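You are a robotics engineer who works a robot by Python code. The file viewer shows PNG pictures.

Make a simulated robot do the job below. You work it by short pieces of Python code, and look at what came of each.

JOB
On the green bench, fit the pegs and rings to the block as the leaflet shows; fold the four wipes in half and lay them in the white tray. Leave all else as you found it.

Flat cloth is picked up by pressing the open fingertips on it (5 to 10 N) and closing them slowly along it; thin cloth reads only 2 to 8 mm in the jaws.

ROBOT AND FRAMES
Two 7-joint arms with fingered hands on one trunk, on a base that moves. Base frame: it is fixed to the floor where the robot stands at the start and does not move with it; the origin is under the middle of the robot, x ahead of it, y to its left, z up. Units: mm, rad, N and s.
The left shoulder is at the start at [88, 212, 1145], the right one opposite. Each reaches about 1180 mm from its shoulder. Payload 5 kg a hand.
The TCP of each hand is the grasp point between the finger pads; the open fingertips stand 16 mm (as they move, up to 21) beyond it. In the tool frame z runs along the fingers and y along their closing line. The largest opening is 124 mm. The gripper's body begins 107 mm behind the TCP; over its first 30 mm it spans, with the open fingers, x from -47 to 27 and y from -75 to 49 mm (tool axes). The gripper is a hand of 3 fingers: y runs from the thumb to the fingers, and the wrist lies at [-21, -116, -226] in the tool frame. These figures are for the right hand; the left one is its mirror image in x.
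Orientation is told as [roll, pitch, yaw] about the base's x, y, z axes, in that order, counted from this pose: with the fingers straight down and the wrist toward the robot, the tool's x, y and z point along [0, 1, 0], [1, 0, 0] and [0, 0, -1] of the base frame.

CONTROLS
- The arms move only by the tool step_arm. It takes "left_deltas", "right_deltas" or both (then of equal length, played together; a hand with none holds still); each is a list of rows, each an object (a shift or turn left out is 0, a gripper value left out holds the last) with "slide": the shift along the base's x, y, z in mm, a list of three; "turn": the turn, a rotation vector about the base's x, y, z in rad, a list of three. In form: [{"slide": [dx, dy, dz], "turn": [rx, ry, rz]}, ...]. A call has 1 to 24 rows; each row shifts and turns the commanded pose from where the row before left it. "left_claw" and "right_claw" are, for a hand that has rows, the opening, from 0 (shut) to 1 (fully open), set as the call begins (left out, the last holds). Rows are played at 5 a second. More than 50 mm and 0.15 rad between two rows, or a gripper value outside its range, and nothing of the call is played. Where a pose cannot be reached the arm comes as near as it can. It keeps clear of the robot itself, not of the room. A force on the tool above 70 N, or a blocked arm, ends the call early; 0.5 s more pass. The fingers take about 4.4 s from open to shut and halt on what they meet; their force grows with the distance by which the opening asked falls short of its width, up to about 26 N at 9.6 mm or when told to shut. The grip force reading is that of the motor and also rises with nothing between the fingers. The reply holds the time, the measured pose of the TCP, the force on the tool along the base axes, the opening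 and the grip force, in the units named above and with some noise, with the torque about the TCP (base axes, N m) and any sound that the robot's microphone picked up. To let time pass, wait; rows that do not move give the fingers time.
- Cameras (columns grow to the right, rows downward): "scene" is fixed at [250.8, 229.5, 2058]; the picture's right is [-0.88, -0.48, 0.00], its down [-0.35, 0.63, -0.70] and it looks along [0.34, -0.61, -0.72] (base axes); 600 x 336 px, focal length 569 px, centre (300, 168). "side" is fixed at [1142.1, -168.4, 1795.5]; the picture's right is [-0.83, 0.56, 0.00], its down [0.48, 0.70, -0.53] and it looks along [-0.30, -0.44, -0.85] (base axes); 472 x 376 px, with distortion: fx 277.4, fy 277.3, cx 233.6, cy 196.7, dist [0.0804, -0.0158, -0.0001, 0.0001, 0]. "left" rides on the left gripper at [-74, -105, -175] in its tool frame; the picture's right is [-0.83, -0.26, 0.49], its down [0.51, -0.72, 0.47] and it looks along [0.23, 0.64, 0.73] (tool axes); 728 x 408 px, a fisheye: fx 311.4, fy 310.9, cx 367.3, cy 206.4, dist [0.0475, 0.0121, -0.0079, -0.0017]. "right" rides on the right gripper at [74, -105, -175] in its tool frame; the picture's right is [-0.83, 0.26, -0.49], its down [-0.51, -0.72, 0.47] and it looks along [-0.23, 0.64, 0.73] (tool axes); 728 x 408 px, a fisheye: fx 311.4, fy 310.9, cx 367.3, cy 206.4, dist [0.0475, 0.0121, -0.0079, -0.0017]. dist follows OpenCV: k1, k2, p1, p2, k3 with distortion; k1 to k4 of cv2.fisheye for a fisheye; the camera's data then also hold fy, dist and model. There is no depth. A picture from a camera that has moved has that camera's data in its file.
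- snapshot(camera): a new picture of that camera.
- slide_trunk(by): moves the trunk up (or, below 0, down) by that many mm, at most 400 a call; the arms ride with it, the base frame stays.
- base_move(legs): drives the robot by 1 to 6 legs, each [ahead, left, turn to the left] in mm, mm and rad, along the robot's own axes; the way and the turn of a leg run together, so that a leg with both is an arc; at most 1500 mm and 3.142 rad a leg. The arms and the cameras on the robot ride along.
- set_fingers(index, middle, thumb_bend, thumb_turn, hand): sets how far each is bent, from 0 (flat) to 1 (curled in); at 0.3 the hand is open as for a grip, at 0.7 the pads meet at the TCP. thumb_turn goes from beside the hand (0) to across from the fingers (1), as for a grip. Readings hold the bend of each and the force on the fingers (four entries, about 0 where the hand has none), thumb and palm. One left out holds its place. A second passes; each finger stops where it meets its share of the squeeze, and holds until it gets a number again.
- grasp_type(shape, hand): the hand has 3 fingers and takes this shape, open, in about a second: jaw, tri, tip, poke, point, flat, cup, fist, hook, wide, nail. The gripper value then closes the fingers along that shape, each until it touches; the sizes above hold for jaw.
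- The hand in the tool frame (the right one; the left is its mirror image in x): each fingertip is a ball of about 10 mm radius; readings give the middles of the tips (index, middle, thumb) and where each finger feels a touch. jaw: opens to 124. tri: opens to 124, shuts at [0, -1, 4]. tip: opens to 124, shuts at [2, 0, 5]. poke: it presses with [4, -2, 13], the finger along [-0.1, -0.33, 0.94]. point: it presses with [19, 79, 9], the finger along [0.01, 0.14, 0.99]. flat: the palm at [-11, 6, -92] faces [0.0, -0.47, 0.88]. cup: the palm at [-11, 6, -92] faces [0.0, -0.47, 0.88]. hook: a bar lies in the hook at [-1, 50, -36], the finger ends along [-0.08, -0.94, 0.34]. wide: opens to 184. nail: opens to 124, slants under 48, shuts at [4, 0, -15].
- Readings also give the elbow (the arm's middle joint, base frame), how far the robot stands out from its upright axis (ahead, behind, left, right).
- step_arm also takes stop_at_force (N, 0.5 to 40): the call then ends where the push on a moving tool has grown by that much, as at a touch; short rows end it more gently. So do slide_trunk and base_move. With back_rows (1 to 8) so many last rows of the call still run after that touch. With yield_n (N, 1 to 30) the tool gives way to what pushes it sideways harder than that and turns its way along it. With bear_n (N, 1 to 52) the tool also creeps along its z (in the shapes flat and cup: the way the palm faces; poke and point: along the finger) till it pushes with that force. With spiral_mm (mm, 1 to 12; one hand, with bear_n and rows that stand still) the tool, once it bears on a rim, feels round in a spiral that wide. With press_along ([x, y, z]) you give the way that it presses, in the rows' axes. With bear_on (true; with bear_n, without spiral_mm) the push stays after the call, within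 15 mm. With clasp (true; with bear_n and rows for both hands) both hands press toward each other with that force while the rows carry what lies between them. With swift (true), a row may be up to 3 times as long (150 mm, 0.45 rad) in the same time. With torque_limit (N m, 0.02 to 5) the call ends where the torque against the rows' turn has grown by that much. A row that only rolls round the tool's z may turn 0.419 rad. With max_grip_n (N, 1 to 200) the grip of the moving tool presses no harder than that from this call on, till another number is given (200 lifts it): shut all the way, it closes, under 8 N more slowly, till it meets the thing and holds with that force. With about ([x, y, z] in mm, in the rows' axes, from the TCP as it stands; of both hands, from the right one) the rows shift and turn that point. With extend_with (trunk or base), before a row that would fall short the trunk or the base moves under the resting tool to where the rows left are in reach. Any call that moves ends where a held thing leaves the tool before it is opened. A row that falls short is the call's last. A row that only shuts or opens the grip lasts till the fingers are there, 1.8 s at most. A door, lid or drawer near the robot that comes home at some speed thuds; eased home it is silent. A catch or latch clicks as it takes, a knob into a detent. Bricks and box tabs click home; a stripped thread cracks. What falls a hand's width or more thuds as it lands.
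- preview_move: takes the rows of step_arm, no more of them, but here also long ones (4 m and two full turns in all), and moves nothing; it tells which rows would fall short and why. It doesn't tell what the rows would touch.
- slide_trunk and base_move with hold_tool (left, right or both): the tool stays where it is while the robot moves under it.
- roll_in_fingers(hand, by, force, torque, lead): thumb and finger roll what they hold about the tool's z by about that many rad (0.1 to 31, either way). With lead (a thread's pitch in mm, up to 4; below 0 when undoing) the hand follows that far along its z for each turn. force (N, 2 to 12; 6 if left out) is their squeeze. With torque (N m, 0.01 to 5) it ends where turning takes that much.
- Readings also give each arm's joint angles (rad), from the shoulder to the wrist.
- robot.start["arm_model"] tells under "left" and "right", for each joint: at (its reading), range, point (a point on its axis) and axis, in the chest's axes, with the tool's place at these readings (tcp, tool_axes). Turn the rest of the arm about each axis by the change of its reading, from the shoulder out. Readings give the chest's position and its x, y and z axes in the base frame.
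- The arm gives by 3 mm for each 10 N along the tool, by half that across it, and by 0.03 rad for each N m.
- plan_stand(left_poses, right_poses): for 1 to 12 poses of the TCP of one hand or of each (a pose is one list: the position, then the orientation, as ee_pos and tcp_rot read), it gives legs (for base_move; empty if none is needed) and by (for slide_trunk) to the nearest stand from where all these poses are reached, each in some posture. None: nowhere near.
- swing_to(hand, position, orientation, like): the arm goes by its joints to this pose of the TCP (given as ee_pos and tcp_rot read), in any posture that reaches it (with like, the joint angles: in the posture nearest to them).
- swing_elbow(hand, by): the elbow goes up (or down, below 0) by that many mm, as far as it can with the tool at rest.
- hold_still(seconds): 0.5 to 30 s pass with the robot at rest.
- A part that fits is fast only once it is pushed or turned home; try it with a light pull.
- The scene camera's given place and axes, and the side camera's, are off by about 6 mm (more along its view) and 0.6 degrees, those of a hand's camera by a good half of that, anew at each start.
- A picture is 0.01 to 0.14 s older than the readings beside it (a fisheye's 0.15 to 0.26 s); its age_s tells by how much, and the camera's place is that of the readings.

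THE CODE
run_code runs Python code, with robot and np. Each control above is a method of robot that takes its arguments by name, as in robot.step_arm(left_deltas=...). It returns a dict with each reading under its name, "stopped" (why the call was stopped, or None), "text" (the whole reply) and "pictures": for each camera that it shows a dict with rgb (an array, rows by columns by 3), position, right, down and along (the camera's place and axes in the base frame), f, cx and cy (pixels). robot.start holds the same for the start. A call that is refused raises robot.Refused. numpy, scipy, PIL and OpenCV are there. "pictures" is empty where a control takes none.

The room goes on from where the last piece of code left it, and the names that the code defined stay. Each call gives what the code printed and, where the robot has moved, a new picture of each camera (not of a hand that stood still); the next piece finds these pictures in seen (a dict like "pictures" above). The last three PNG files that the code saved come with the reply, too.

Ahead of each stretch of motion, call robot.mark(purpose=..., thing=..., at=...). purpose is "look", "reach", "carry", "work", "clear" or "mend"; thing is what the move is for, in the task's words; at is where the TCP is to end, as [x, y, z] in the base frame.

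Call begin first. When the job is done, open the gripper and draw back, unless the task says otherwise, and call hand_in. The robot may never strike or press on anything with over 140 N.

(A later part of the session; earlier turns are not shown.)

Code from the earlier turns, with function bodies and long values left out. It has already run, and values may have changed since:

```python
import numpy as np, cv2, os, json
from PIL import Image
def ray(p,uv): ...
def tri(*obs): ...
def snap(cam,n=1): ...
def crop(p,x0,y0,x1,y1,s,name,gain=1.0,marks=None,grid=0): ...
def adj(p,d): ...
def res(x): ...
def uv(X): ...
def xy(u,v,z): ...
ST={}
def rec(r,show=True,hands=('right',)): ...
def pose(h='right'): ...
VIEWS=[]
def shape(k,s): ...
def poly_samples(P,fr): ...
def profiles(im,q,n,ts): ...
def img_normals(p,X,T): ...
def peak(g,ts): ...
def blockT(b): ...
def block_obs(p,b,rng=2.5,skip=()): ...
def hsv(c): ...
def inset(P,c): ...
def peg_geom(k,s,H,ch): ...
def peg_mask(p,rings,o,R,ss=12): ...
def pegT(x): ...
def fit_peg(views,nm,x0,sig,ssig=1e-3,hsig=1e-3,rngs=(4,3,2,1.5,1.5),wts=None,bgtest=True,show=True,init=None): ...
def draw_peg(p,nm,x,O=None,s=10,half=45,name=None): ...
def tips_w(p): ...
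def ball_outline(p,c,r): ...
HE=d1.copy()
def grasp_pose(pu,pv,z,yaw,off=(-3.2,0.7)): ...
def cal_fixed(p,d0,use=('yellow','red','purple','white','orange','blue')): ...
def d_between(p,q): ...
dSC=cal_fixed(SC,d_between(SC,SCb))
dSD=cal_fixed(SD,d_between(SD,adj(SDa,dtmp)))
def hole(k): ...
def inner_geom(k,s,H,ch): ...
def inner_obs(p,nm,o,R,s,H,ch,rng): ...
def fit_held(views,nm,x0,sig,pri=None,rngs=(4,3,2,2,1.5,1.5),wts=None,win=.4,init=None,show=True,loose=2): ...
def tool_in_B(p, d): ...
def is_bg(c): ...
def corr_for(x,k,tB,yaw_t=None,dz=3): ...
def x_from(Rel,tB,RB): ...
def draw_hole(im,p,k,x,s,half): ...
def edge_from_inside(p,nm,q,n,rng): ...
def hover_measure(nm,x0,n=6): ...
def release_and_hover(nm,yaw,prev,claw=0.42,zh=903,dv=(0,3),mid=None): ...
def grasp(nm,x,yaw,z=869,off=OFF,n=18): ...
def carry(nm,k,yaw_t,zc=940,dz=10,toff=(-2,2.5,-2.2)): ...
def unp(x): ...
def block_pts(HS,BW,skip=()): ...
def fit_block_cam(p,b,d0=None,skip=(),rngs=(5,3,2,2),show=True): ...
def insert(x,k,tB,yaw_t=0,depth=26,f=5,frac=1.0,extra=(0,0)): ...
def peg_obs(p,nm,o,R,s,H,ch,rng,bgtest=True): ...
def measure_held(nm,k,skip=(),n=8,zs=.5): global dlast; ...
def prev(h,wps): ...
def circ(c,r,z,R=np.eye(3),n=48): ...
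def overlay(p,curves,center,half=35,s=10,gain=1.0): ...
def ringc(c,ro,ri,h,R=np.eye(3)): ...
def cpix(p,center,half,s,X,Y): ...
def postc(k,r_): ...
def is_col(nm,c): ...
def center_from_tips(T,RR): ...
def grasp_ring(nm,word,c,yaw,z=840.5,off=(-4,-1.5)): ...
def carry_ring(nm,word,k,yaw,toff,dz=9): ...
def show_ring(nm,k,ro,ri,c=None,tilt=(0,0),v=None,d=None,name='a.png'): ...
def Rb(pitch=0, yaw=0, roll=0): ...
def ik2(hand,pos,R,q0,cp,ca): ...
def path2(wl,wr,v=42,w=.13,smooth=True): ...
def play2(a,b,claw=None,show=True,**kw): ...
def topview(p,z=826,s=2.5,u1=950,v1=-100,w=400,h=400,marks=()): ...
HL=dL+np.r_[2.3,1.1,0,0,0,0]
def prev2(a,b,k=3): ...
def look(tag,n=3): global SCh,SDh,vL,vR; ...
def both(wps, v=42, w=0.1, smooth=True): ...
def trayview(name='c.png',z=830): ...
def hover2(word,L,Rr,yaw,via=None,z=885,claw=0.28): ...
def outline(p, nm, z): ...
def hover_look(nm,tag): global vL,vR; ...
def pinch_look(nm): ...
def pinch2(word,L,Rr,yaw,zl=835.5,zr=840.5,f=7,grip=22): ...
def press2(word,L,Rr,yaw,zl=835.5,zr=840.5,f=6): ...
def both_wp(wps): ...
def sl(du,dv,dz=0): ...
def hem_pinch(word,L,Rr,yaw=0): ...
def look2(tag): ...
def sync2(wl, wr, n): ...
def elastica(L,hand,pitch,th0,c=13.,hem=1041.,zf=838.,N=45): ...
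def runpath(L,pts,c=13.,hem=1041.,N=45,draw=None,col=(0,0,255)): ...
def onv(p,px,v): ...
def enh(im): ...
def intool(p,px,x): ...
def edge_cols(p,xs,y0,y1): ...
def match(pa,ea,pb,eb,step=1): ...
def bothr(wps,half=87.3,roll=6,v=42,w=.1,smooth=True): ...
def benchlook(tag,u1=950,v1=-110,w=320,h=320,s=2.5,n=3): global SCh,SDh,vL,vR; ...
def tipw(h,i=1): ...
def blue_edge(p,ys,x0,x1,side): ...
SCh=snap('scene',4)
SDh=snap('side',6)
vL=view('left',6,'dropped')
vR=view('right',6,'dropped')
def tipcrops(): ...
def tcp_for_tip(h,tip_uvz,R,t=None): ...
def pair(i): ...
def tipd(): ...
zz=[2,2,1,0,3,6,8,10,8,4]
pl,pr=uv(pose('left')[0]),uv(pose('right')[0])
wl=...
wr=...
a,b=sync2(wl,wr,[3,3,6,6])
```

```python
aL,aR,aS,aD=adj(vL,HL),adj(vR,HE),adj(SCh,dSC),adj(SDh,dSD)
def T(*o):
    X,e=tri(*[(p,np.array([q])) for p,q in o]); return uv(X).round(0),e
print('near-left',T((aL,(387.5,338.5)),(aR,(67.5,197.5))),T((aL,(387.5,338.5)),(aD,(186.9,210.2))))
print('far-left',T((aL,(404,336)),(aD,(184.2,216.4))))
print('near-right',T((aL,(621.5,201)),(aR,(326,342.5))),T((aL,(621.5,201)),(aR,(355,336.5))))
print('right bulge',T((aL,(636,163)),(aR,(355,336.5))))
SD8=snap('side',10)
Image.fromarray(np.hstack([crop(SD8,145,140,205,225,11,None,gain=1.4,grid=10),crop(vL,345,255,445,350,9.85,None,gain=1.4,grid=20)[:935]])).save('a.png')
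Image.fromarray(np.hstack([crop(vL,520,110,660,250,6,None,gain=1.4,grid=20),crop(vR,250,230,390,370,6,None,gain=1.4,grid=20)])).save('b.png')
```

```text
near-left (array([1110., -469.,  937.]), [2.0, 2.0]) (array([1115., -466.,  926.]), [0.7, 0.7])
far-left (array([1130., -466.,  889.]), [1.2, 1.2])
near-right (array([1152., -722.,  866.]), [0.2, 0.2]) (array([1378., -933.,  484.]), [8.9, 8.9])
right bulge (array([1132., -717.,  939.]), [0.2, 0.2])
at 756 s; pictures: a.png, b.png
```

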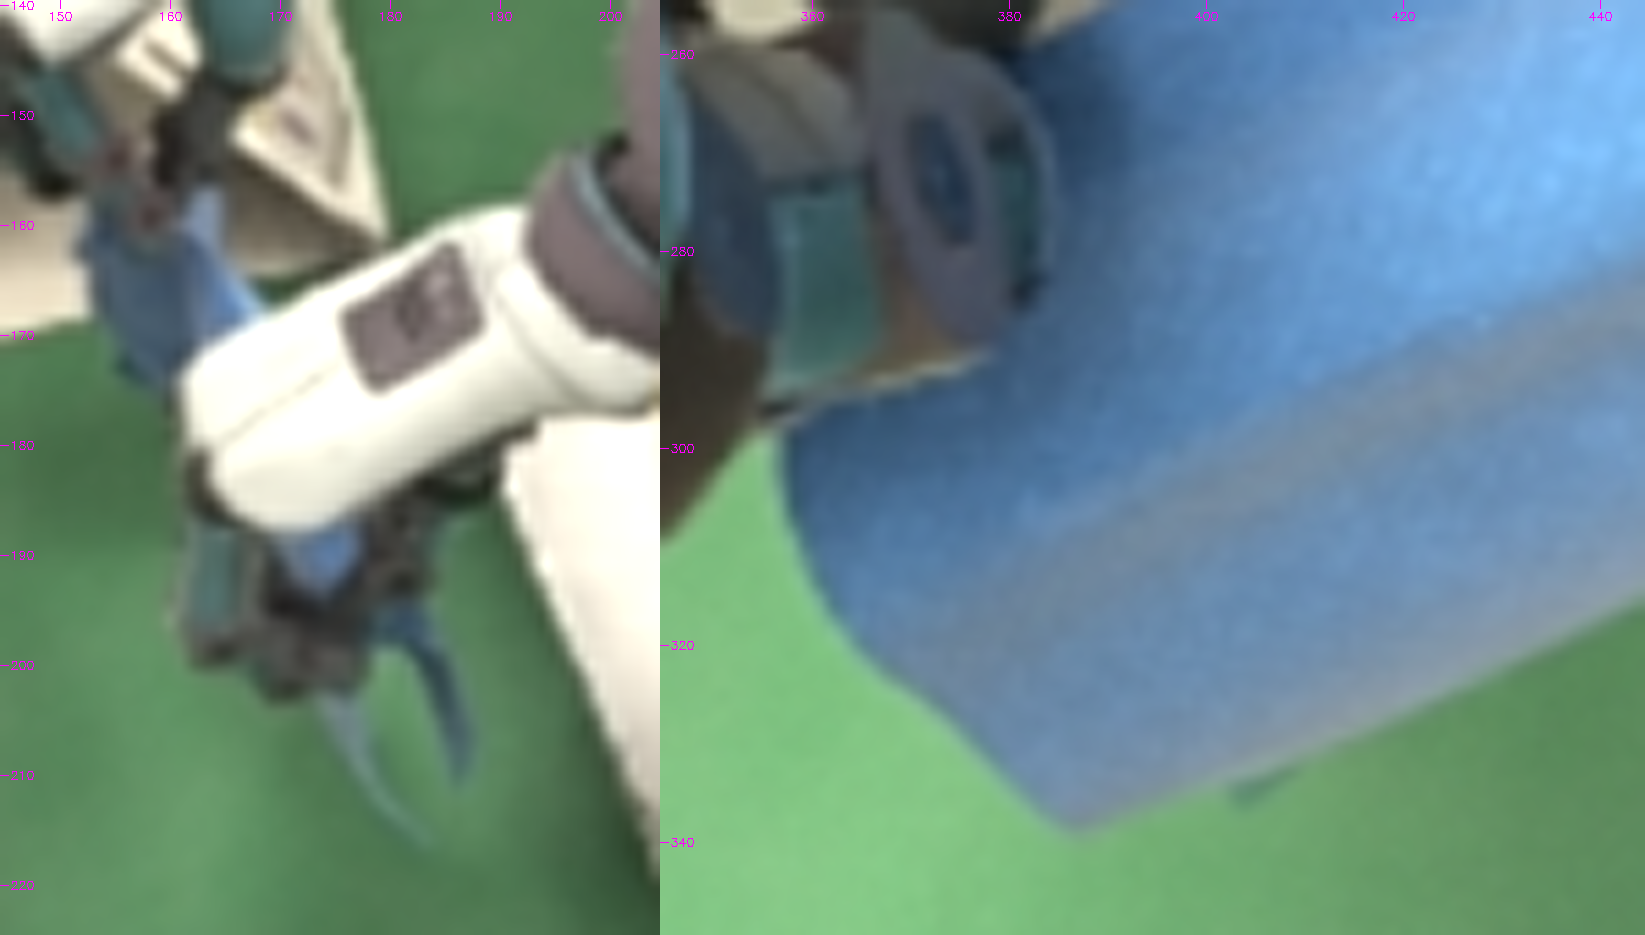

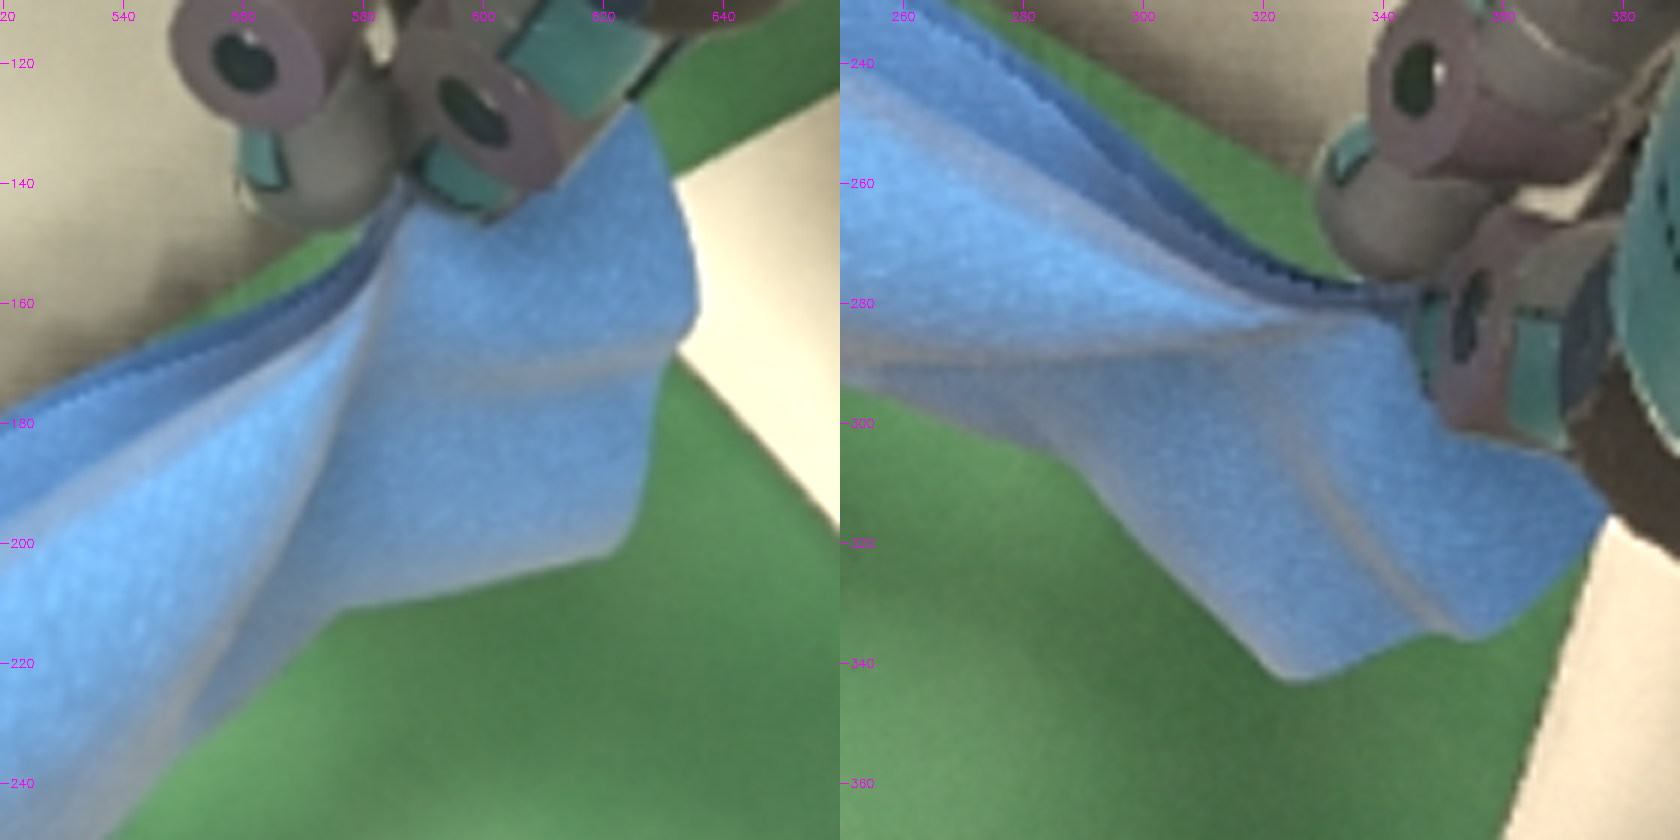

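```python
def pair(i,s=1.1): 
    im=np.hstack([crop(VIEWS[i],320,40,728,408,s,None,gain=1.15),crop(VIEWS[i+1],0,40,408,408,s,None,gain=1.15)])
    im=np.ascontiguousarray(im); cv2.putText(im,f"{i} {VIEWS[i]['tag']} {uv(VIEWS[i+1]['tcp']).round()} p{np.degrees(VIEWS[i+1]['rpy'][1]):.0f}",(5,20),0,.6,(255,0,255),2); return im
Image.fromarray(np.vstack([np.hstack([pair(i),pair(i+2)]) for i in (121,125,129)])).save('a.png')
Image.fromarray(np.vstack([np.hstack([pair(i),pair(j)]) for i,j in ((133,245),(247,249),(251,253))])).save('b.png')
Image.fromarray(np.vstack([np.hstack([pair(i),pair(j)]) for i,j in ((39,41),(43,61),(63,65))])).save('c.png')
```

```text
at 756 s; pictures: a.png, b.png, c.png
```

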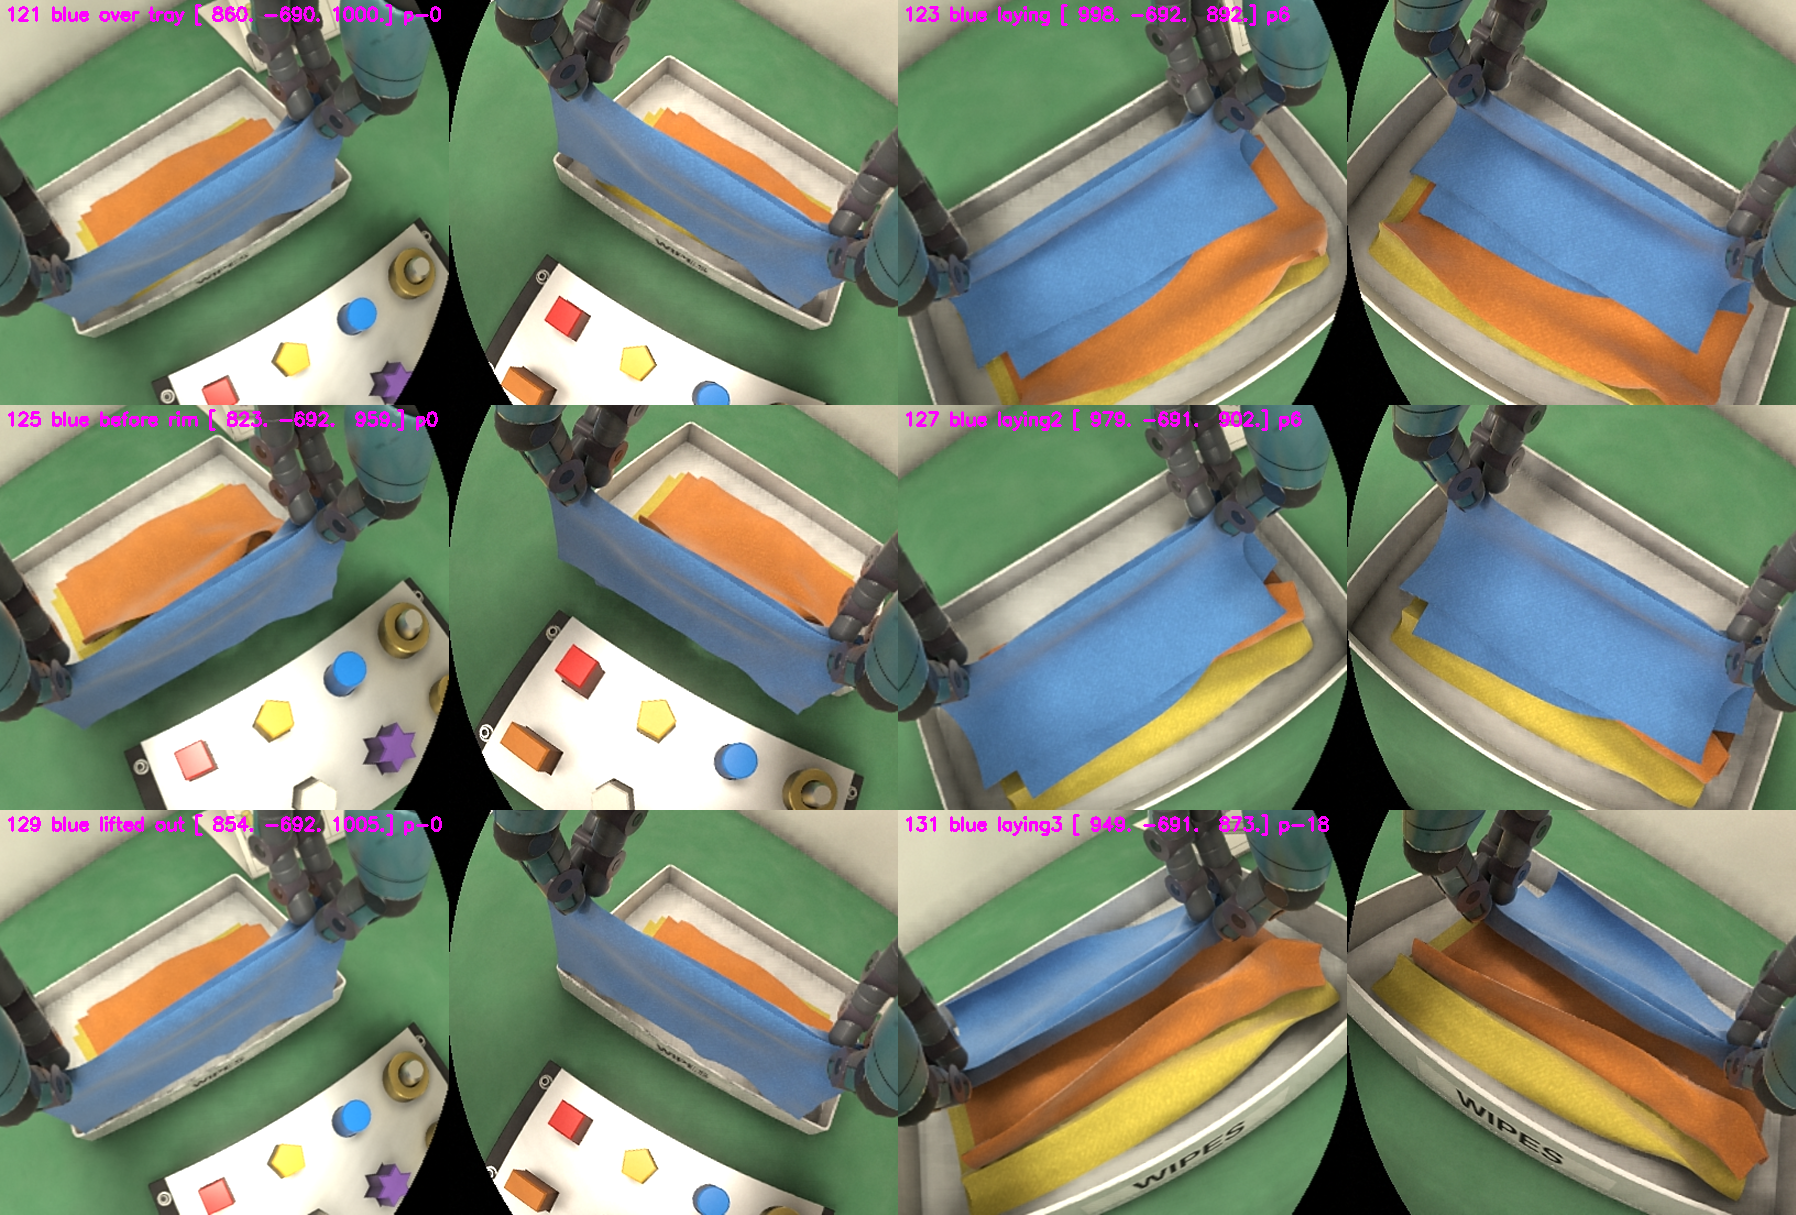

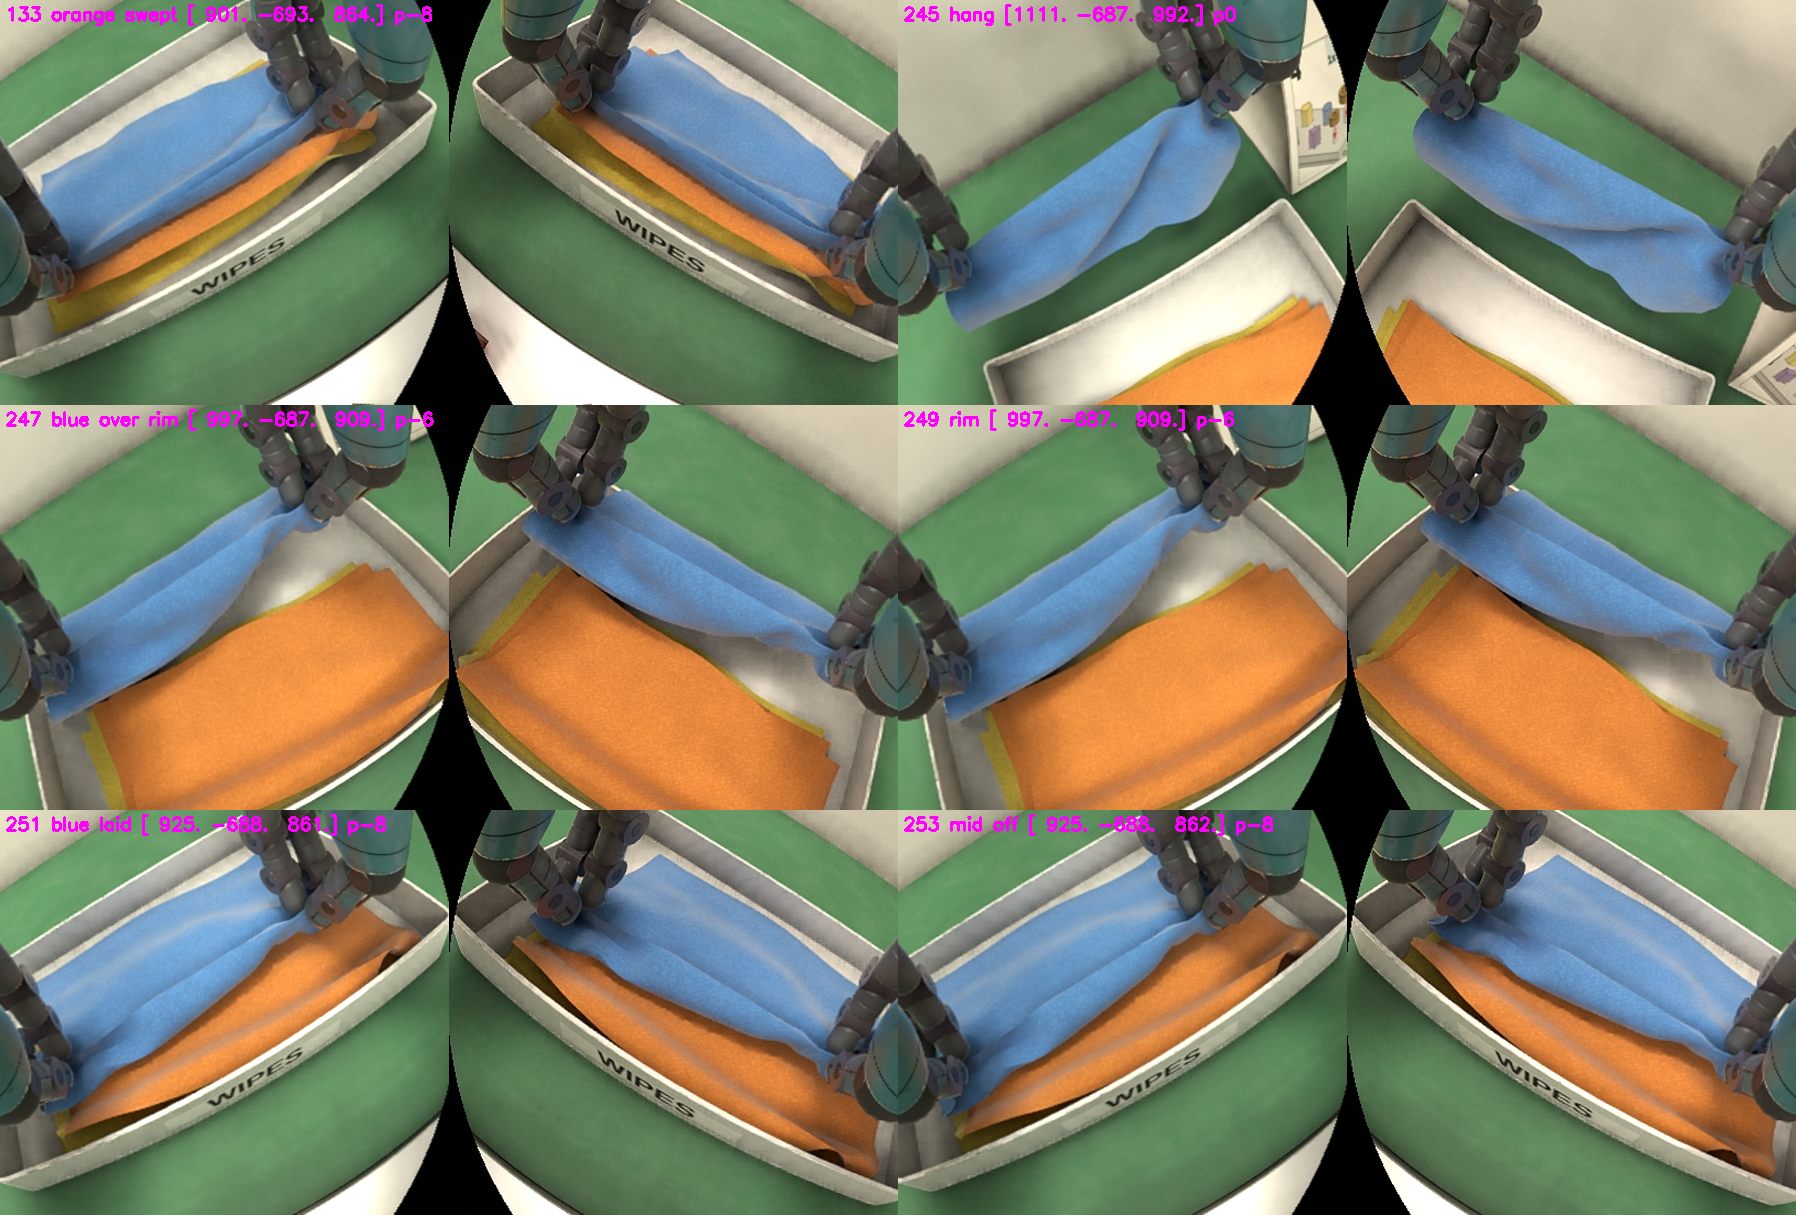

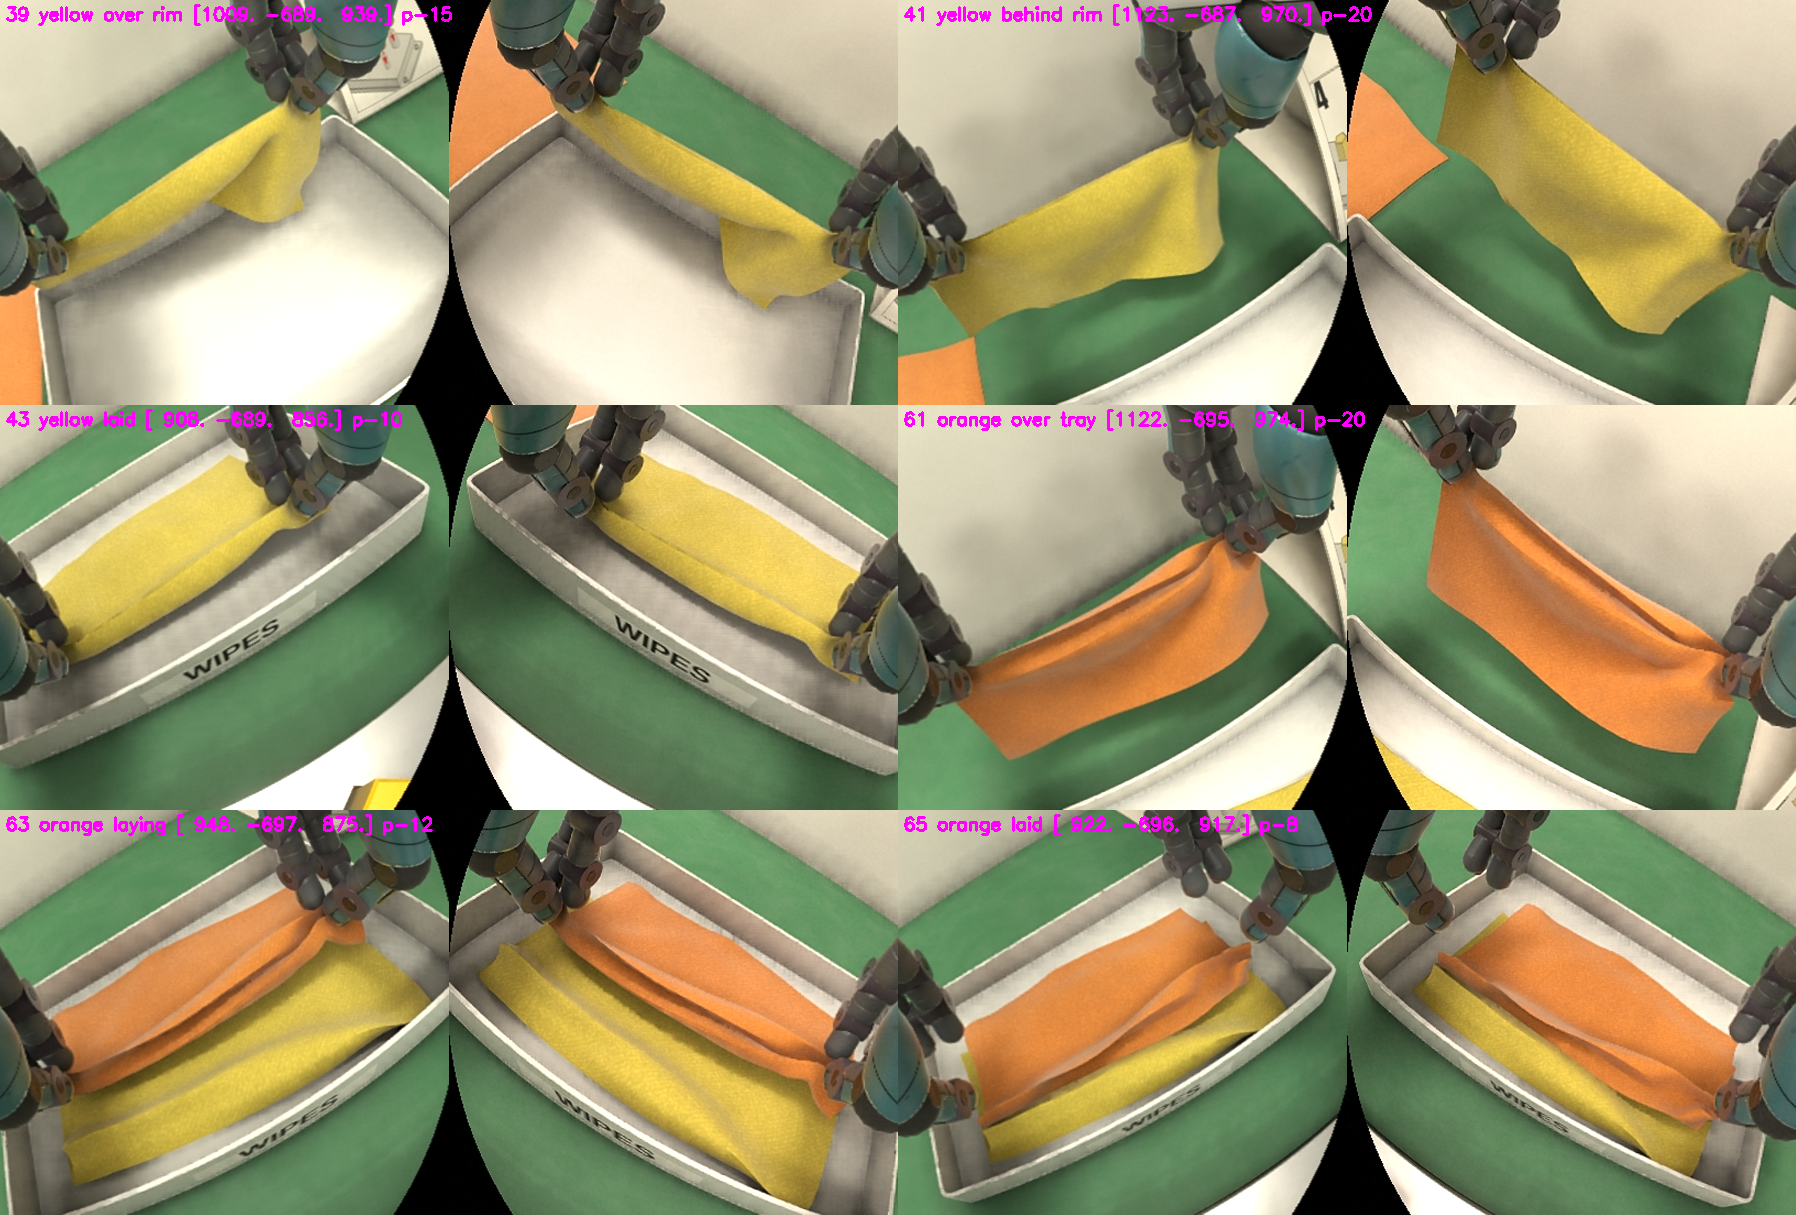

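```python
def onv(p,pts,v):
    d=ray(p,np.array(pts,float)); o=np.array(p['position']); o2=uv(o); out=[]
    for di in d:
        d2=uv(o+di)-o2; t=(v-o2[1])/d2[1]; out.append((o2+d2*t).round(0))
    return np.array(out)
print('cams',uv(aL['position']).round(),uv(aR['position']).round(),uv(aD['position']).round())
for h in('left','right'): print(h,[tipw(h,i).round() for i in range(3)])
print('left edge Lcam',onv(aL,[(357,298),(357,305),(364,320),(372,326),(387,338)],-467).tolist())
print('left edge Rcam',onv(aR,[(80,143),(70,150),(66,165),(67,180),(67.5,197.5)],-469).tolist())
print('left near side',onv(aD,[(181,196),(184,199),(187,207),(186,211)],-467).tolist())
print('left far side',onv(aD,[(174,203),(178,210),(183.5,216)],-467).tolist())
print('right edge Lcam',onv(aL,[(625,127),(633,145),(636,163),(629,172),(626,190),(621,202)],-712).tolist())
print('right edge Rcam',onv(aR,[(377,315),(368,328),(355,336),(347,335),(326,343)],-712).tolist())
print('right far side',onv(aD,[(153,158),(151.5,162),(153,168),(155,173),(159,175)],-712).tolist())
print('right near side',onv(aD,[(162,157),(164,157),(164.5,163)],-712).tolist())
```

```text
cams [ 993. -566. 1148.] [1012. -616. 1150.] [1150.   59. 1800.]
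left [array([1149., -499.,  995.]), array([1140., -476.,  996.]), array([1130., -493.,  995.])]
right [array([1145., -670.,  998.]), array([1152., -701.,  999.]), array([1138., -688.,  998.])]
left edge Lcam [[1134.0, -467.0, 970.0], [1126.0, -467.0, 971.0], [1116.0, -467.0, 964.0], [1115.0, -467.0, 953.0], [1112.0, -467.0, 931.0]]
left edge Rcam [[1130.0, -469.0, 980.0], [1120.0, -469.0, 980.0], [1115.0, -469.0, 970.0], [1114.0, -469.0, 955.0], [1112.0, -469.0, 938.0]]
left near side [[1119.0, -467.0, 1023.0], [1113.0, -467.0, 1000.0], [1111.0, -467.0, 945.0], [1119.0, -467.0, 921.0]]
left far side [[1149.0, -467.0, 998.0], [1144.0, -467.0, 947.0], [1133.0, -467.0, 894.0]]
right edge Lcam [[1140.0, -712.0, 975.0], [1131.0, -712.0, 963.0], [1127.0, -712.0, 946.0], [1135.0, -712.0, 930.0], [1138.0, -712.0, 904.0], [1143.0, -712.0, 881.0]]
right edge Rcam [[1133.0, -712.0, 979.0], [1126.0, -712.0, 968.0], [1126.0, -712.0, 950.0], [1132.0, -712.0, 935.0], [1139.0, -712.0, 892.0]]
right far side [[1161.0, -712.0, 972.0], [1172.0, -712.0, 953.0], [1176.0, -712.0, 917.0], [1176.0, -712.0, 884.0], [1164.0, -712.0, 864.0]]
right near side [[1128.0, -712.0, 962.0], [1121.0, -712.0, 958.0], [1127.0, -712.0, 924.0]]
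at 756 s; pictures: none, as the robot has not moved
```

```python
Image.fromarray(np.vstack([pair(245,1.9),pair(257,1.9)])).save('a.png')
Image.fromarray(np.vstack([pair(255,1.9),pair(259,1.9)])).save('b.png')
print({k:v for k,v in ST.items() if 'bend' in k or 'finger' in k or 'touch' in k})
```

```text
{'left_bend': [0.67, 0.71, 0.72, 1.0], 'left_finger forces': [0.1, 0.1, 0.0, 0.1, 0.1, 0.1], 'left_fingertips': [[-8.7, 14.1, 5.9], [14.5, 6.2, 2.7], [-3.0, -4.6, 1.5]], 'right_bend': [0.71, 0.71, 0.69, 1.0], 'right_finger forces': [0.1, 0.0, 0.0, 0.0, 0.1, 0.1], 'right_fingertips': [[14.7, -2.6, 3.1], [-15.5, 4.6, 3.5], [-2.5, -9.9, 2.0]], 'right_touch': [None, None, [4.2, -37.4, 16.2]], 'left_touch': [None, None, [-4.5, -23.7, 16.8]]}
at 756 s; pictures: a.png, b.png
```

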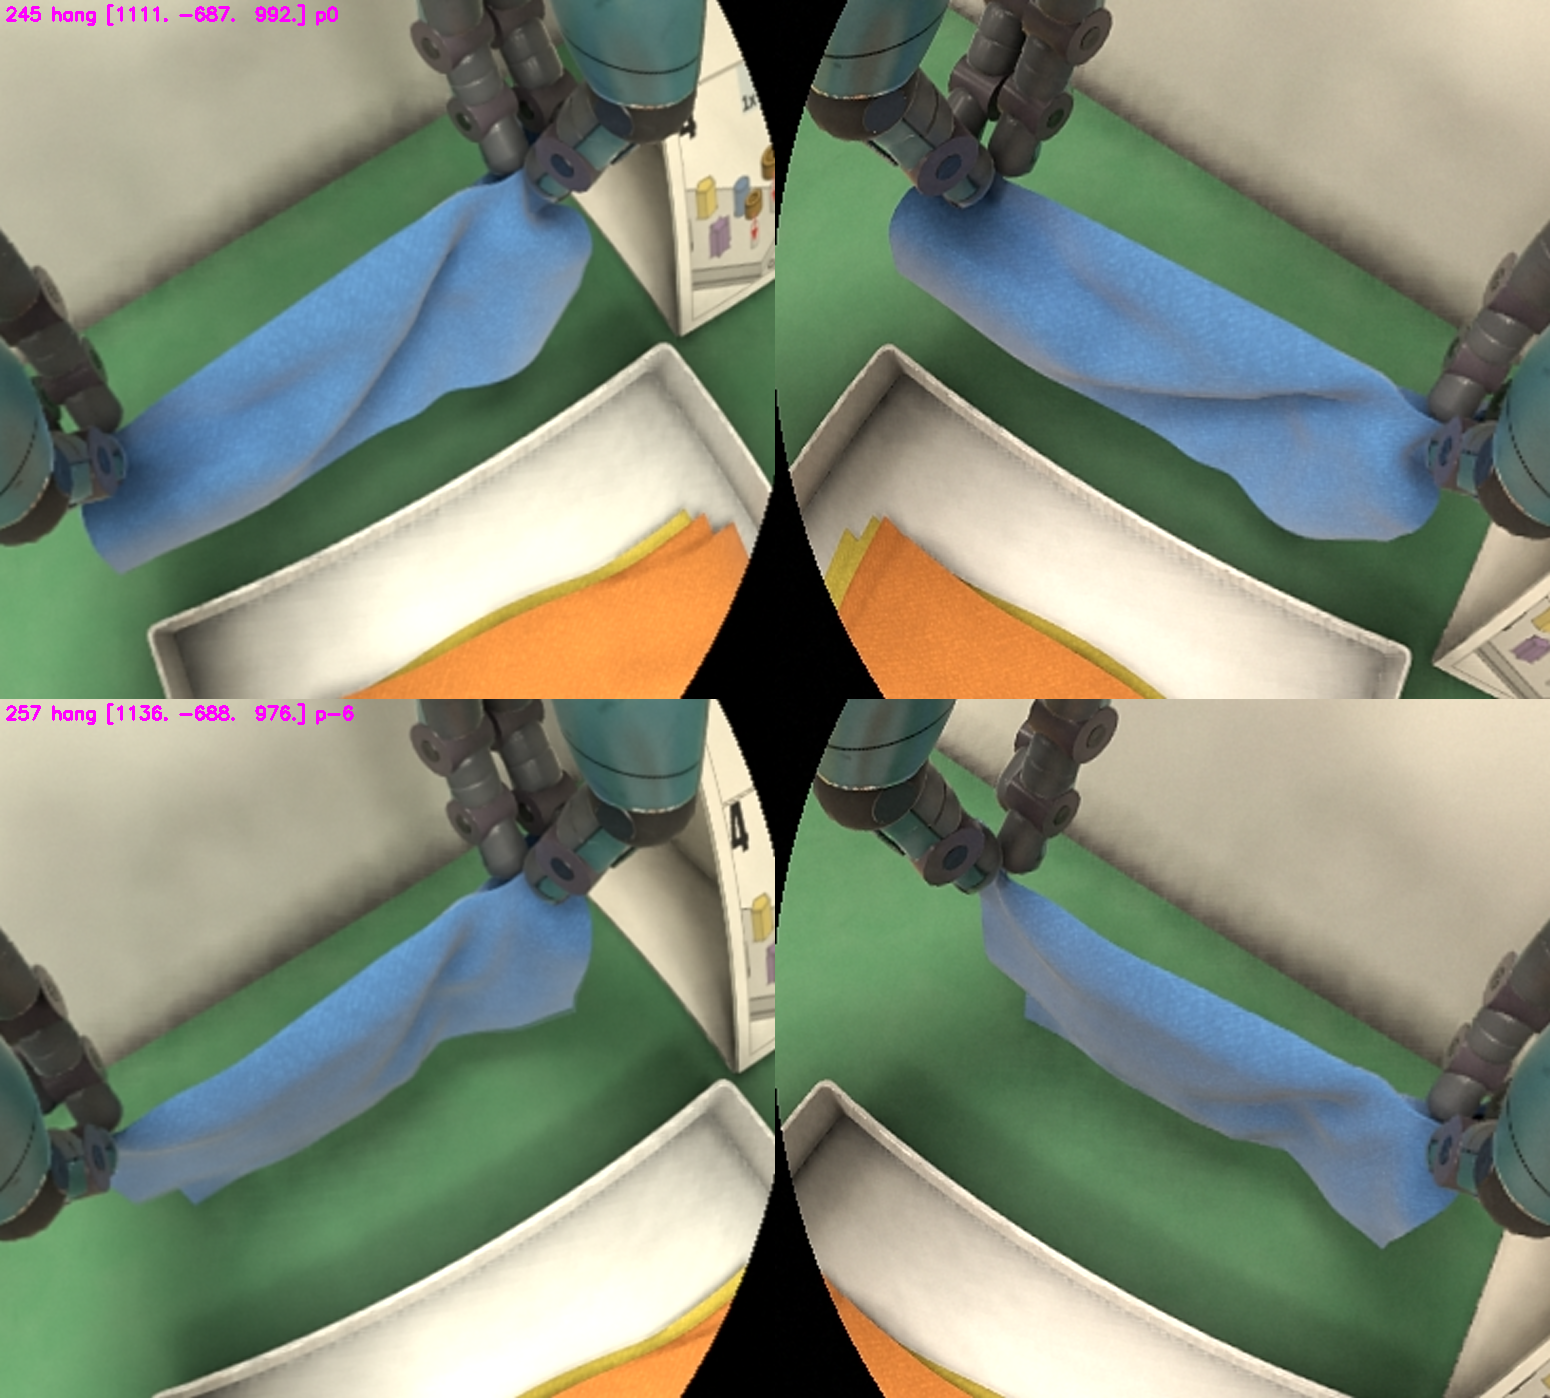

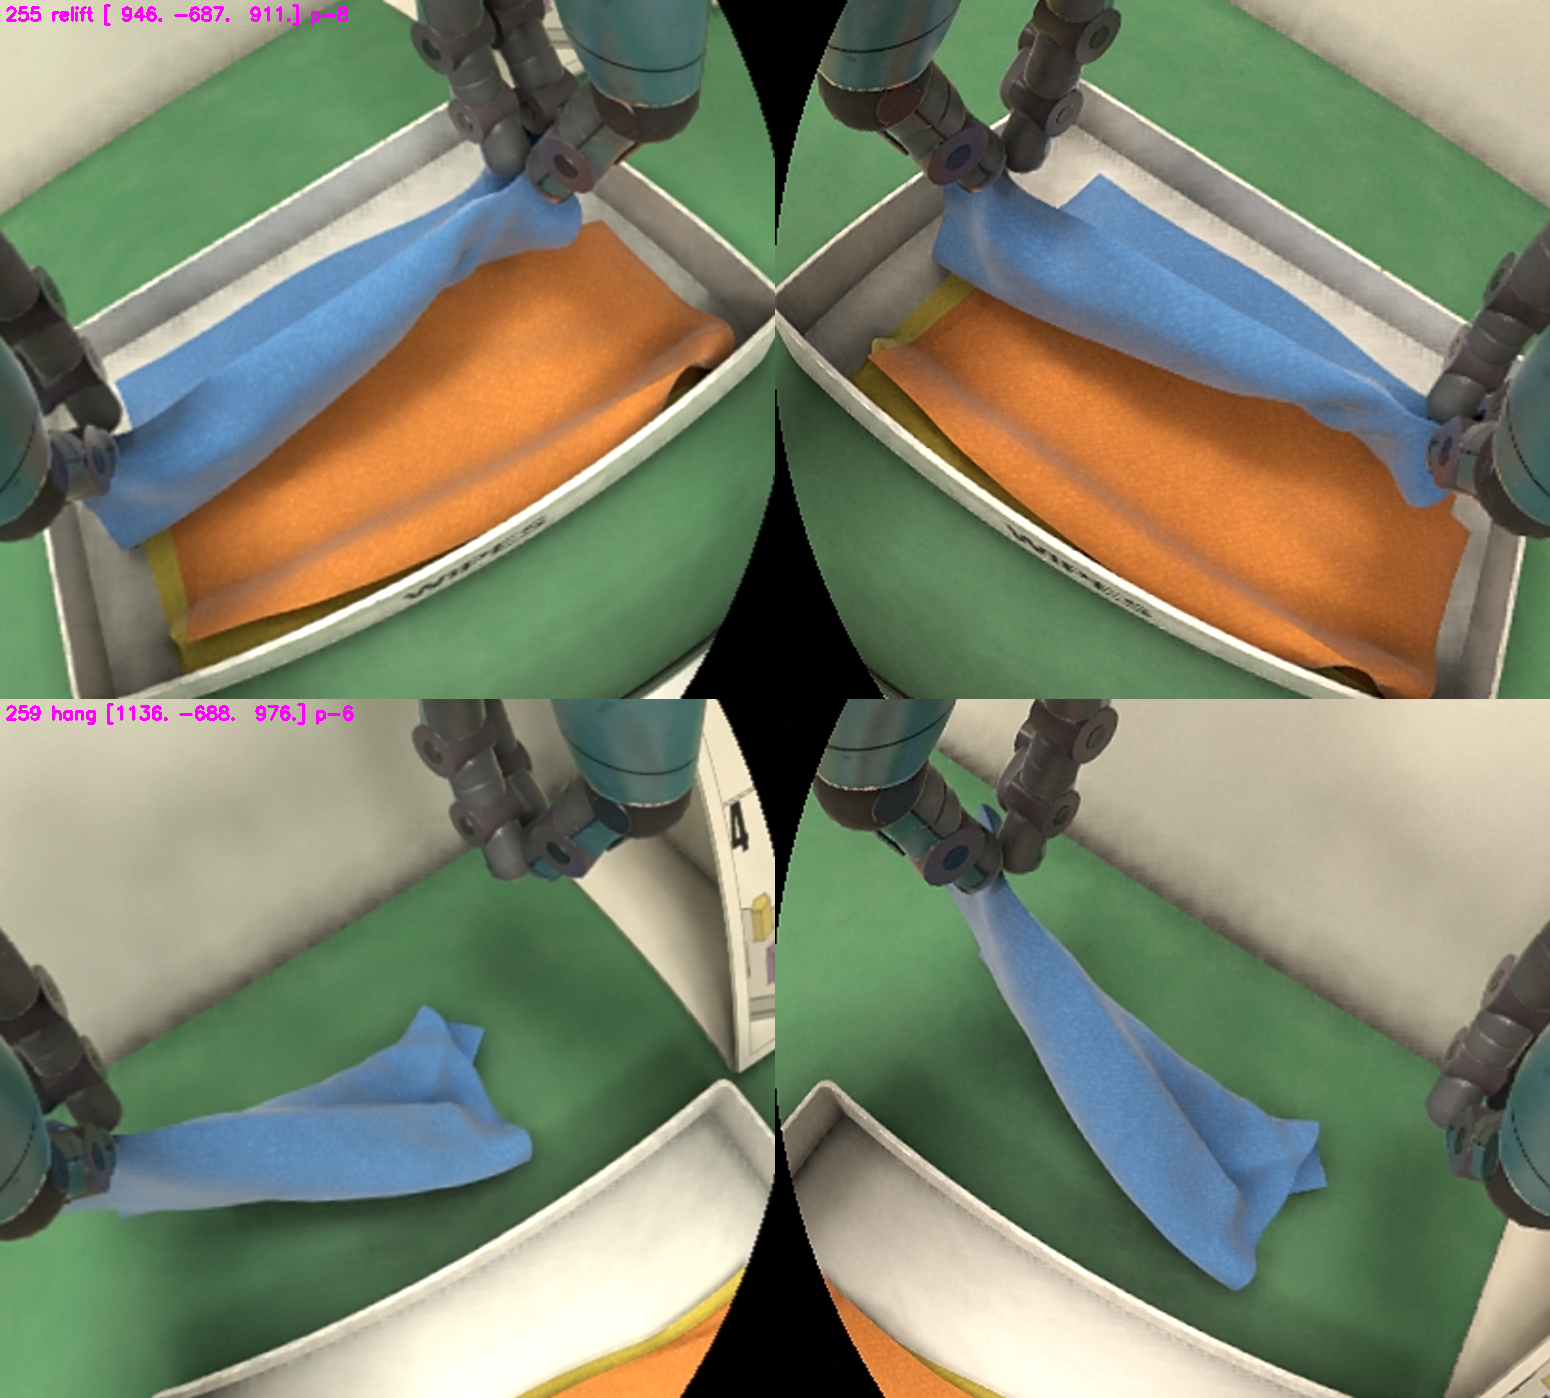

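```python
HOFF=np.array([-7,97.5,-2.])
robot.mark(purpose='carry',thing='blue wipe',at=list(xy(1104,-686,912)))
a,b=both([(1152,-588.5,958,-14,20),(1135,-588.5,930,-17,14),(1097,-588.5,910,-20,12)])
prev2(a,b)
r=play2(a,b)
tipd()
look('pre free',2)
im1=np.hstack([crop(vL,320,40,700,380,2,None),crop(vR,30,40,410,380,2,None)])
robot.mark(purpose='mend',thing='blue wipe',at=list(pose('left')[0]))
r=rec(robot.set_fingers(hand='left',middle=0.6),hands=('left',))
tipd()
look('freed',3)
Image.fromarray(np.vstack([im1,np.hstack([crop(vL,320,40,700,380,2,None),crop(vR,30,40,410,380,2,None)])])).save('b.png')
Image.fromarray(crop(SDh,150,135,240,235,10,None,gain=1.3,grid=10)).save('a.png')
```

```text
11 every row is in reach
left fingertips at the last pose, as now bent (base frame): [[988.0, -702.0, 908.0], [986.0, -677.0, 907.0], [972.0, -692.0, 904.0]]
right fingertips at the last pose, as now bent (base frame): [[955.0, -870.0, 909.0], [955.0, -902.0, 911.0], [944.0, -885.0, 907.0]]
t 758.1 stopped None
  left uvz [1090.3 -491.3  908.7] rpy [  0.  -20.   -0.2] F [-0.1, -1.1, 1.5] w 1.8 g 22.3 elb [ 675.  -91. 1104.]
  right uvz [1103.5 -686.7  912.7] rpy [  0.1 -20.1  -0.3] F [0.2, 1.0, -0.1] w 0.0 g 22.1 elb [ 503. -848. 1013.]
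left [[-8.7, 14.1, 5.9], [14.5, 6.2, 2.7], [-3.0, -4.6, 1.5]] 20.0 20.6
right [[14.7, -2.6, 3.1], [-15.5, 4.6, 3.5], [-2.5, -9.9, 2.0]] 18.7 19.5
t 759.4 stopped None
  left uvz [1090.3 -491.6  908.8] rpy [  0.  -19.9  -0.2] F [-0.1, -1.1, 1.7] w 3.6 g 0.0 elb [ 675.  -91. 1105.]
left [[-8.7, 14.1, 5.9], [15.2, 22.5, 4.8], [-1.5, -4.2, 0.5]] 20.4 31.8
right [[14.7, -2.6, 3.1], [-15.5, 4.6, 3.5], [-2.5, -9.9, 2.0]] 18.7 19.5
at 761 s; pictures: scene, right, left, side, b.png, a.png
```

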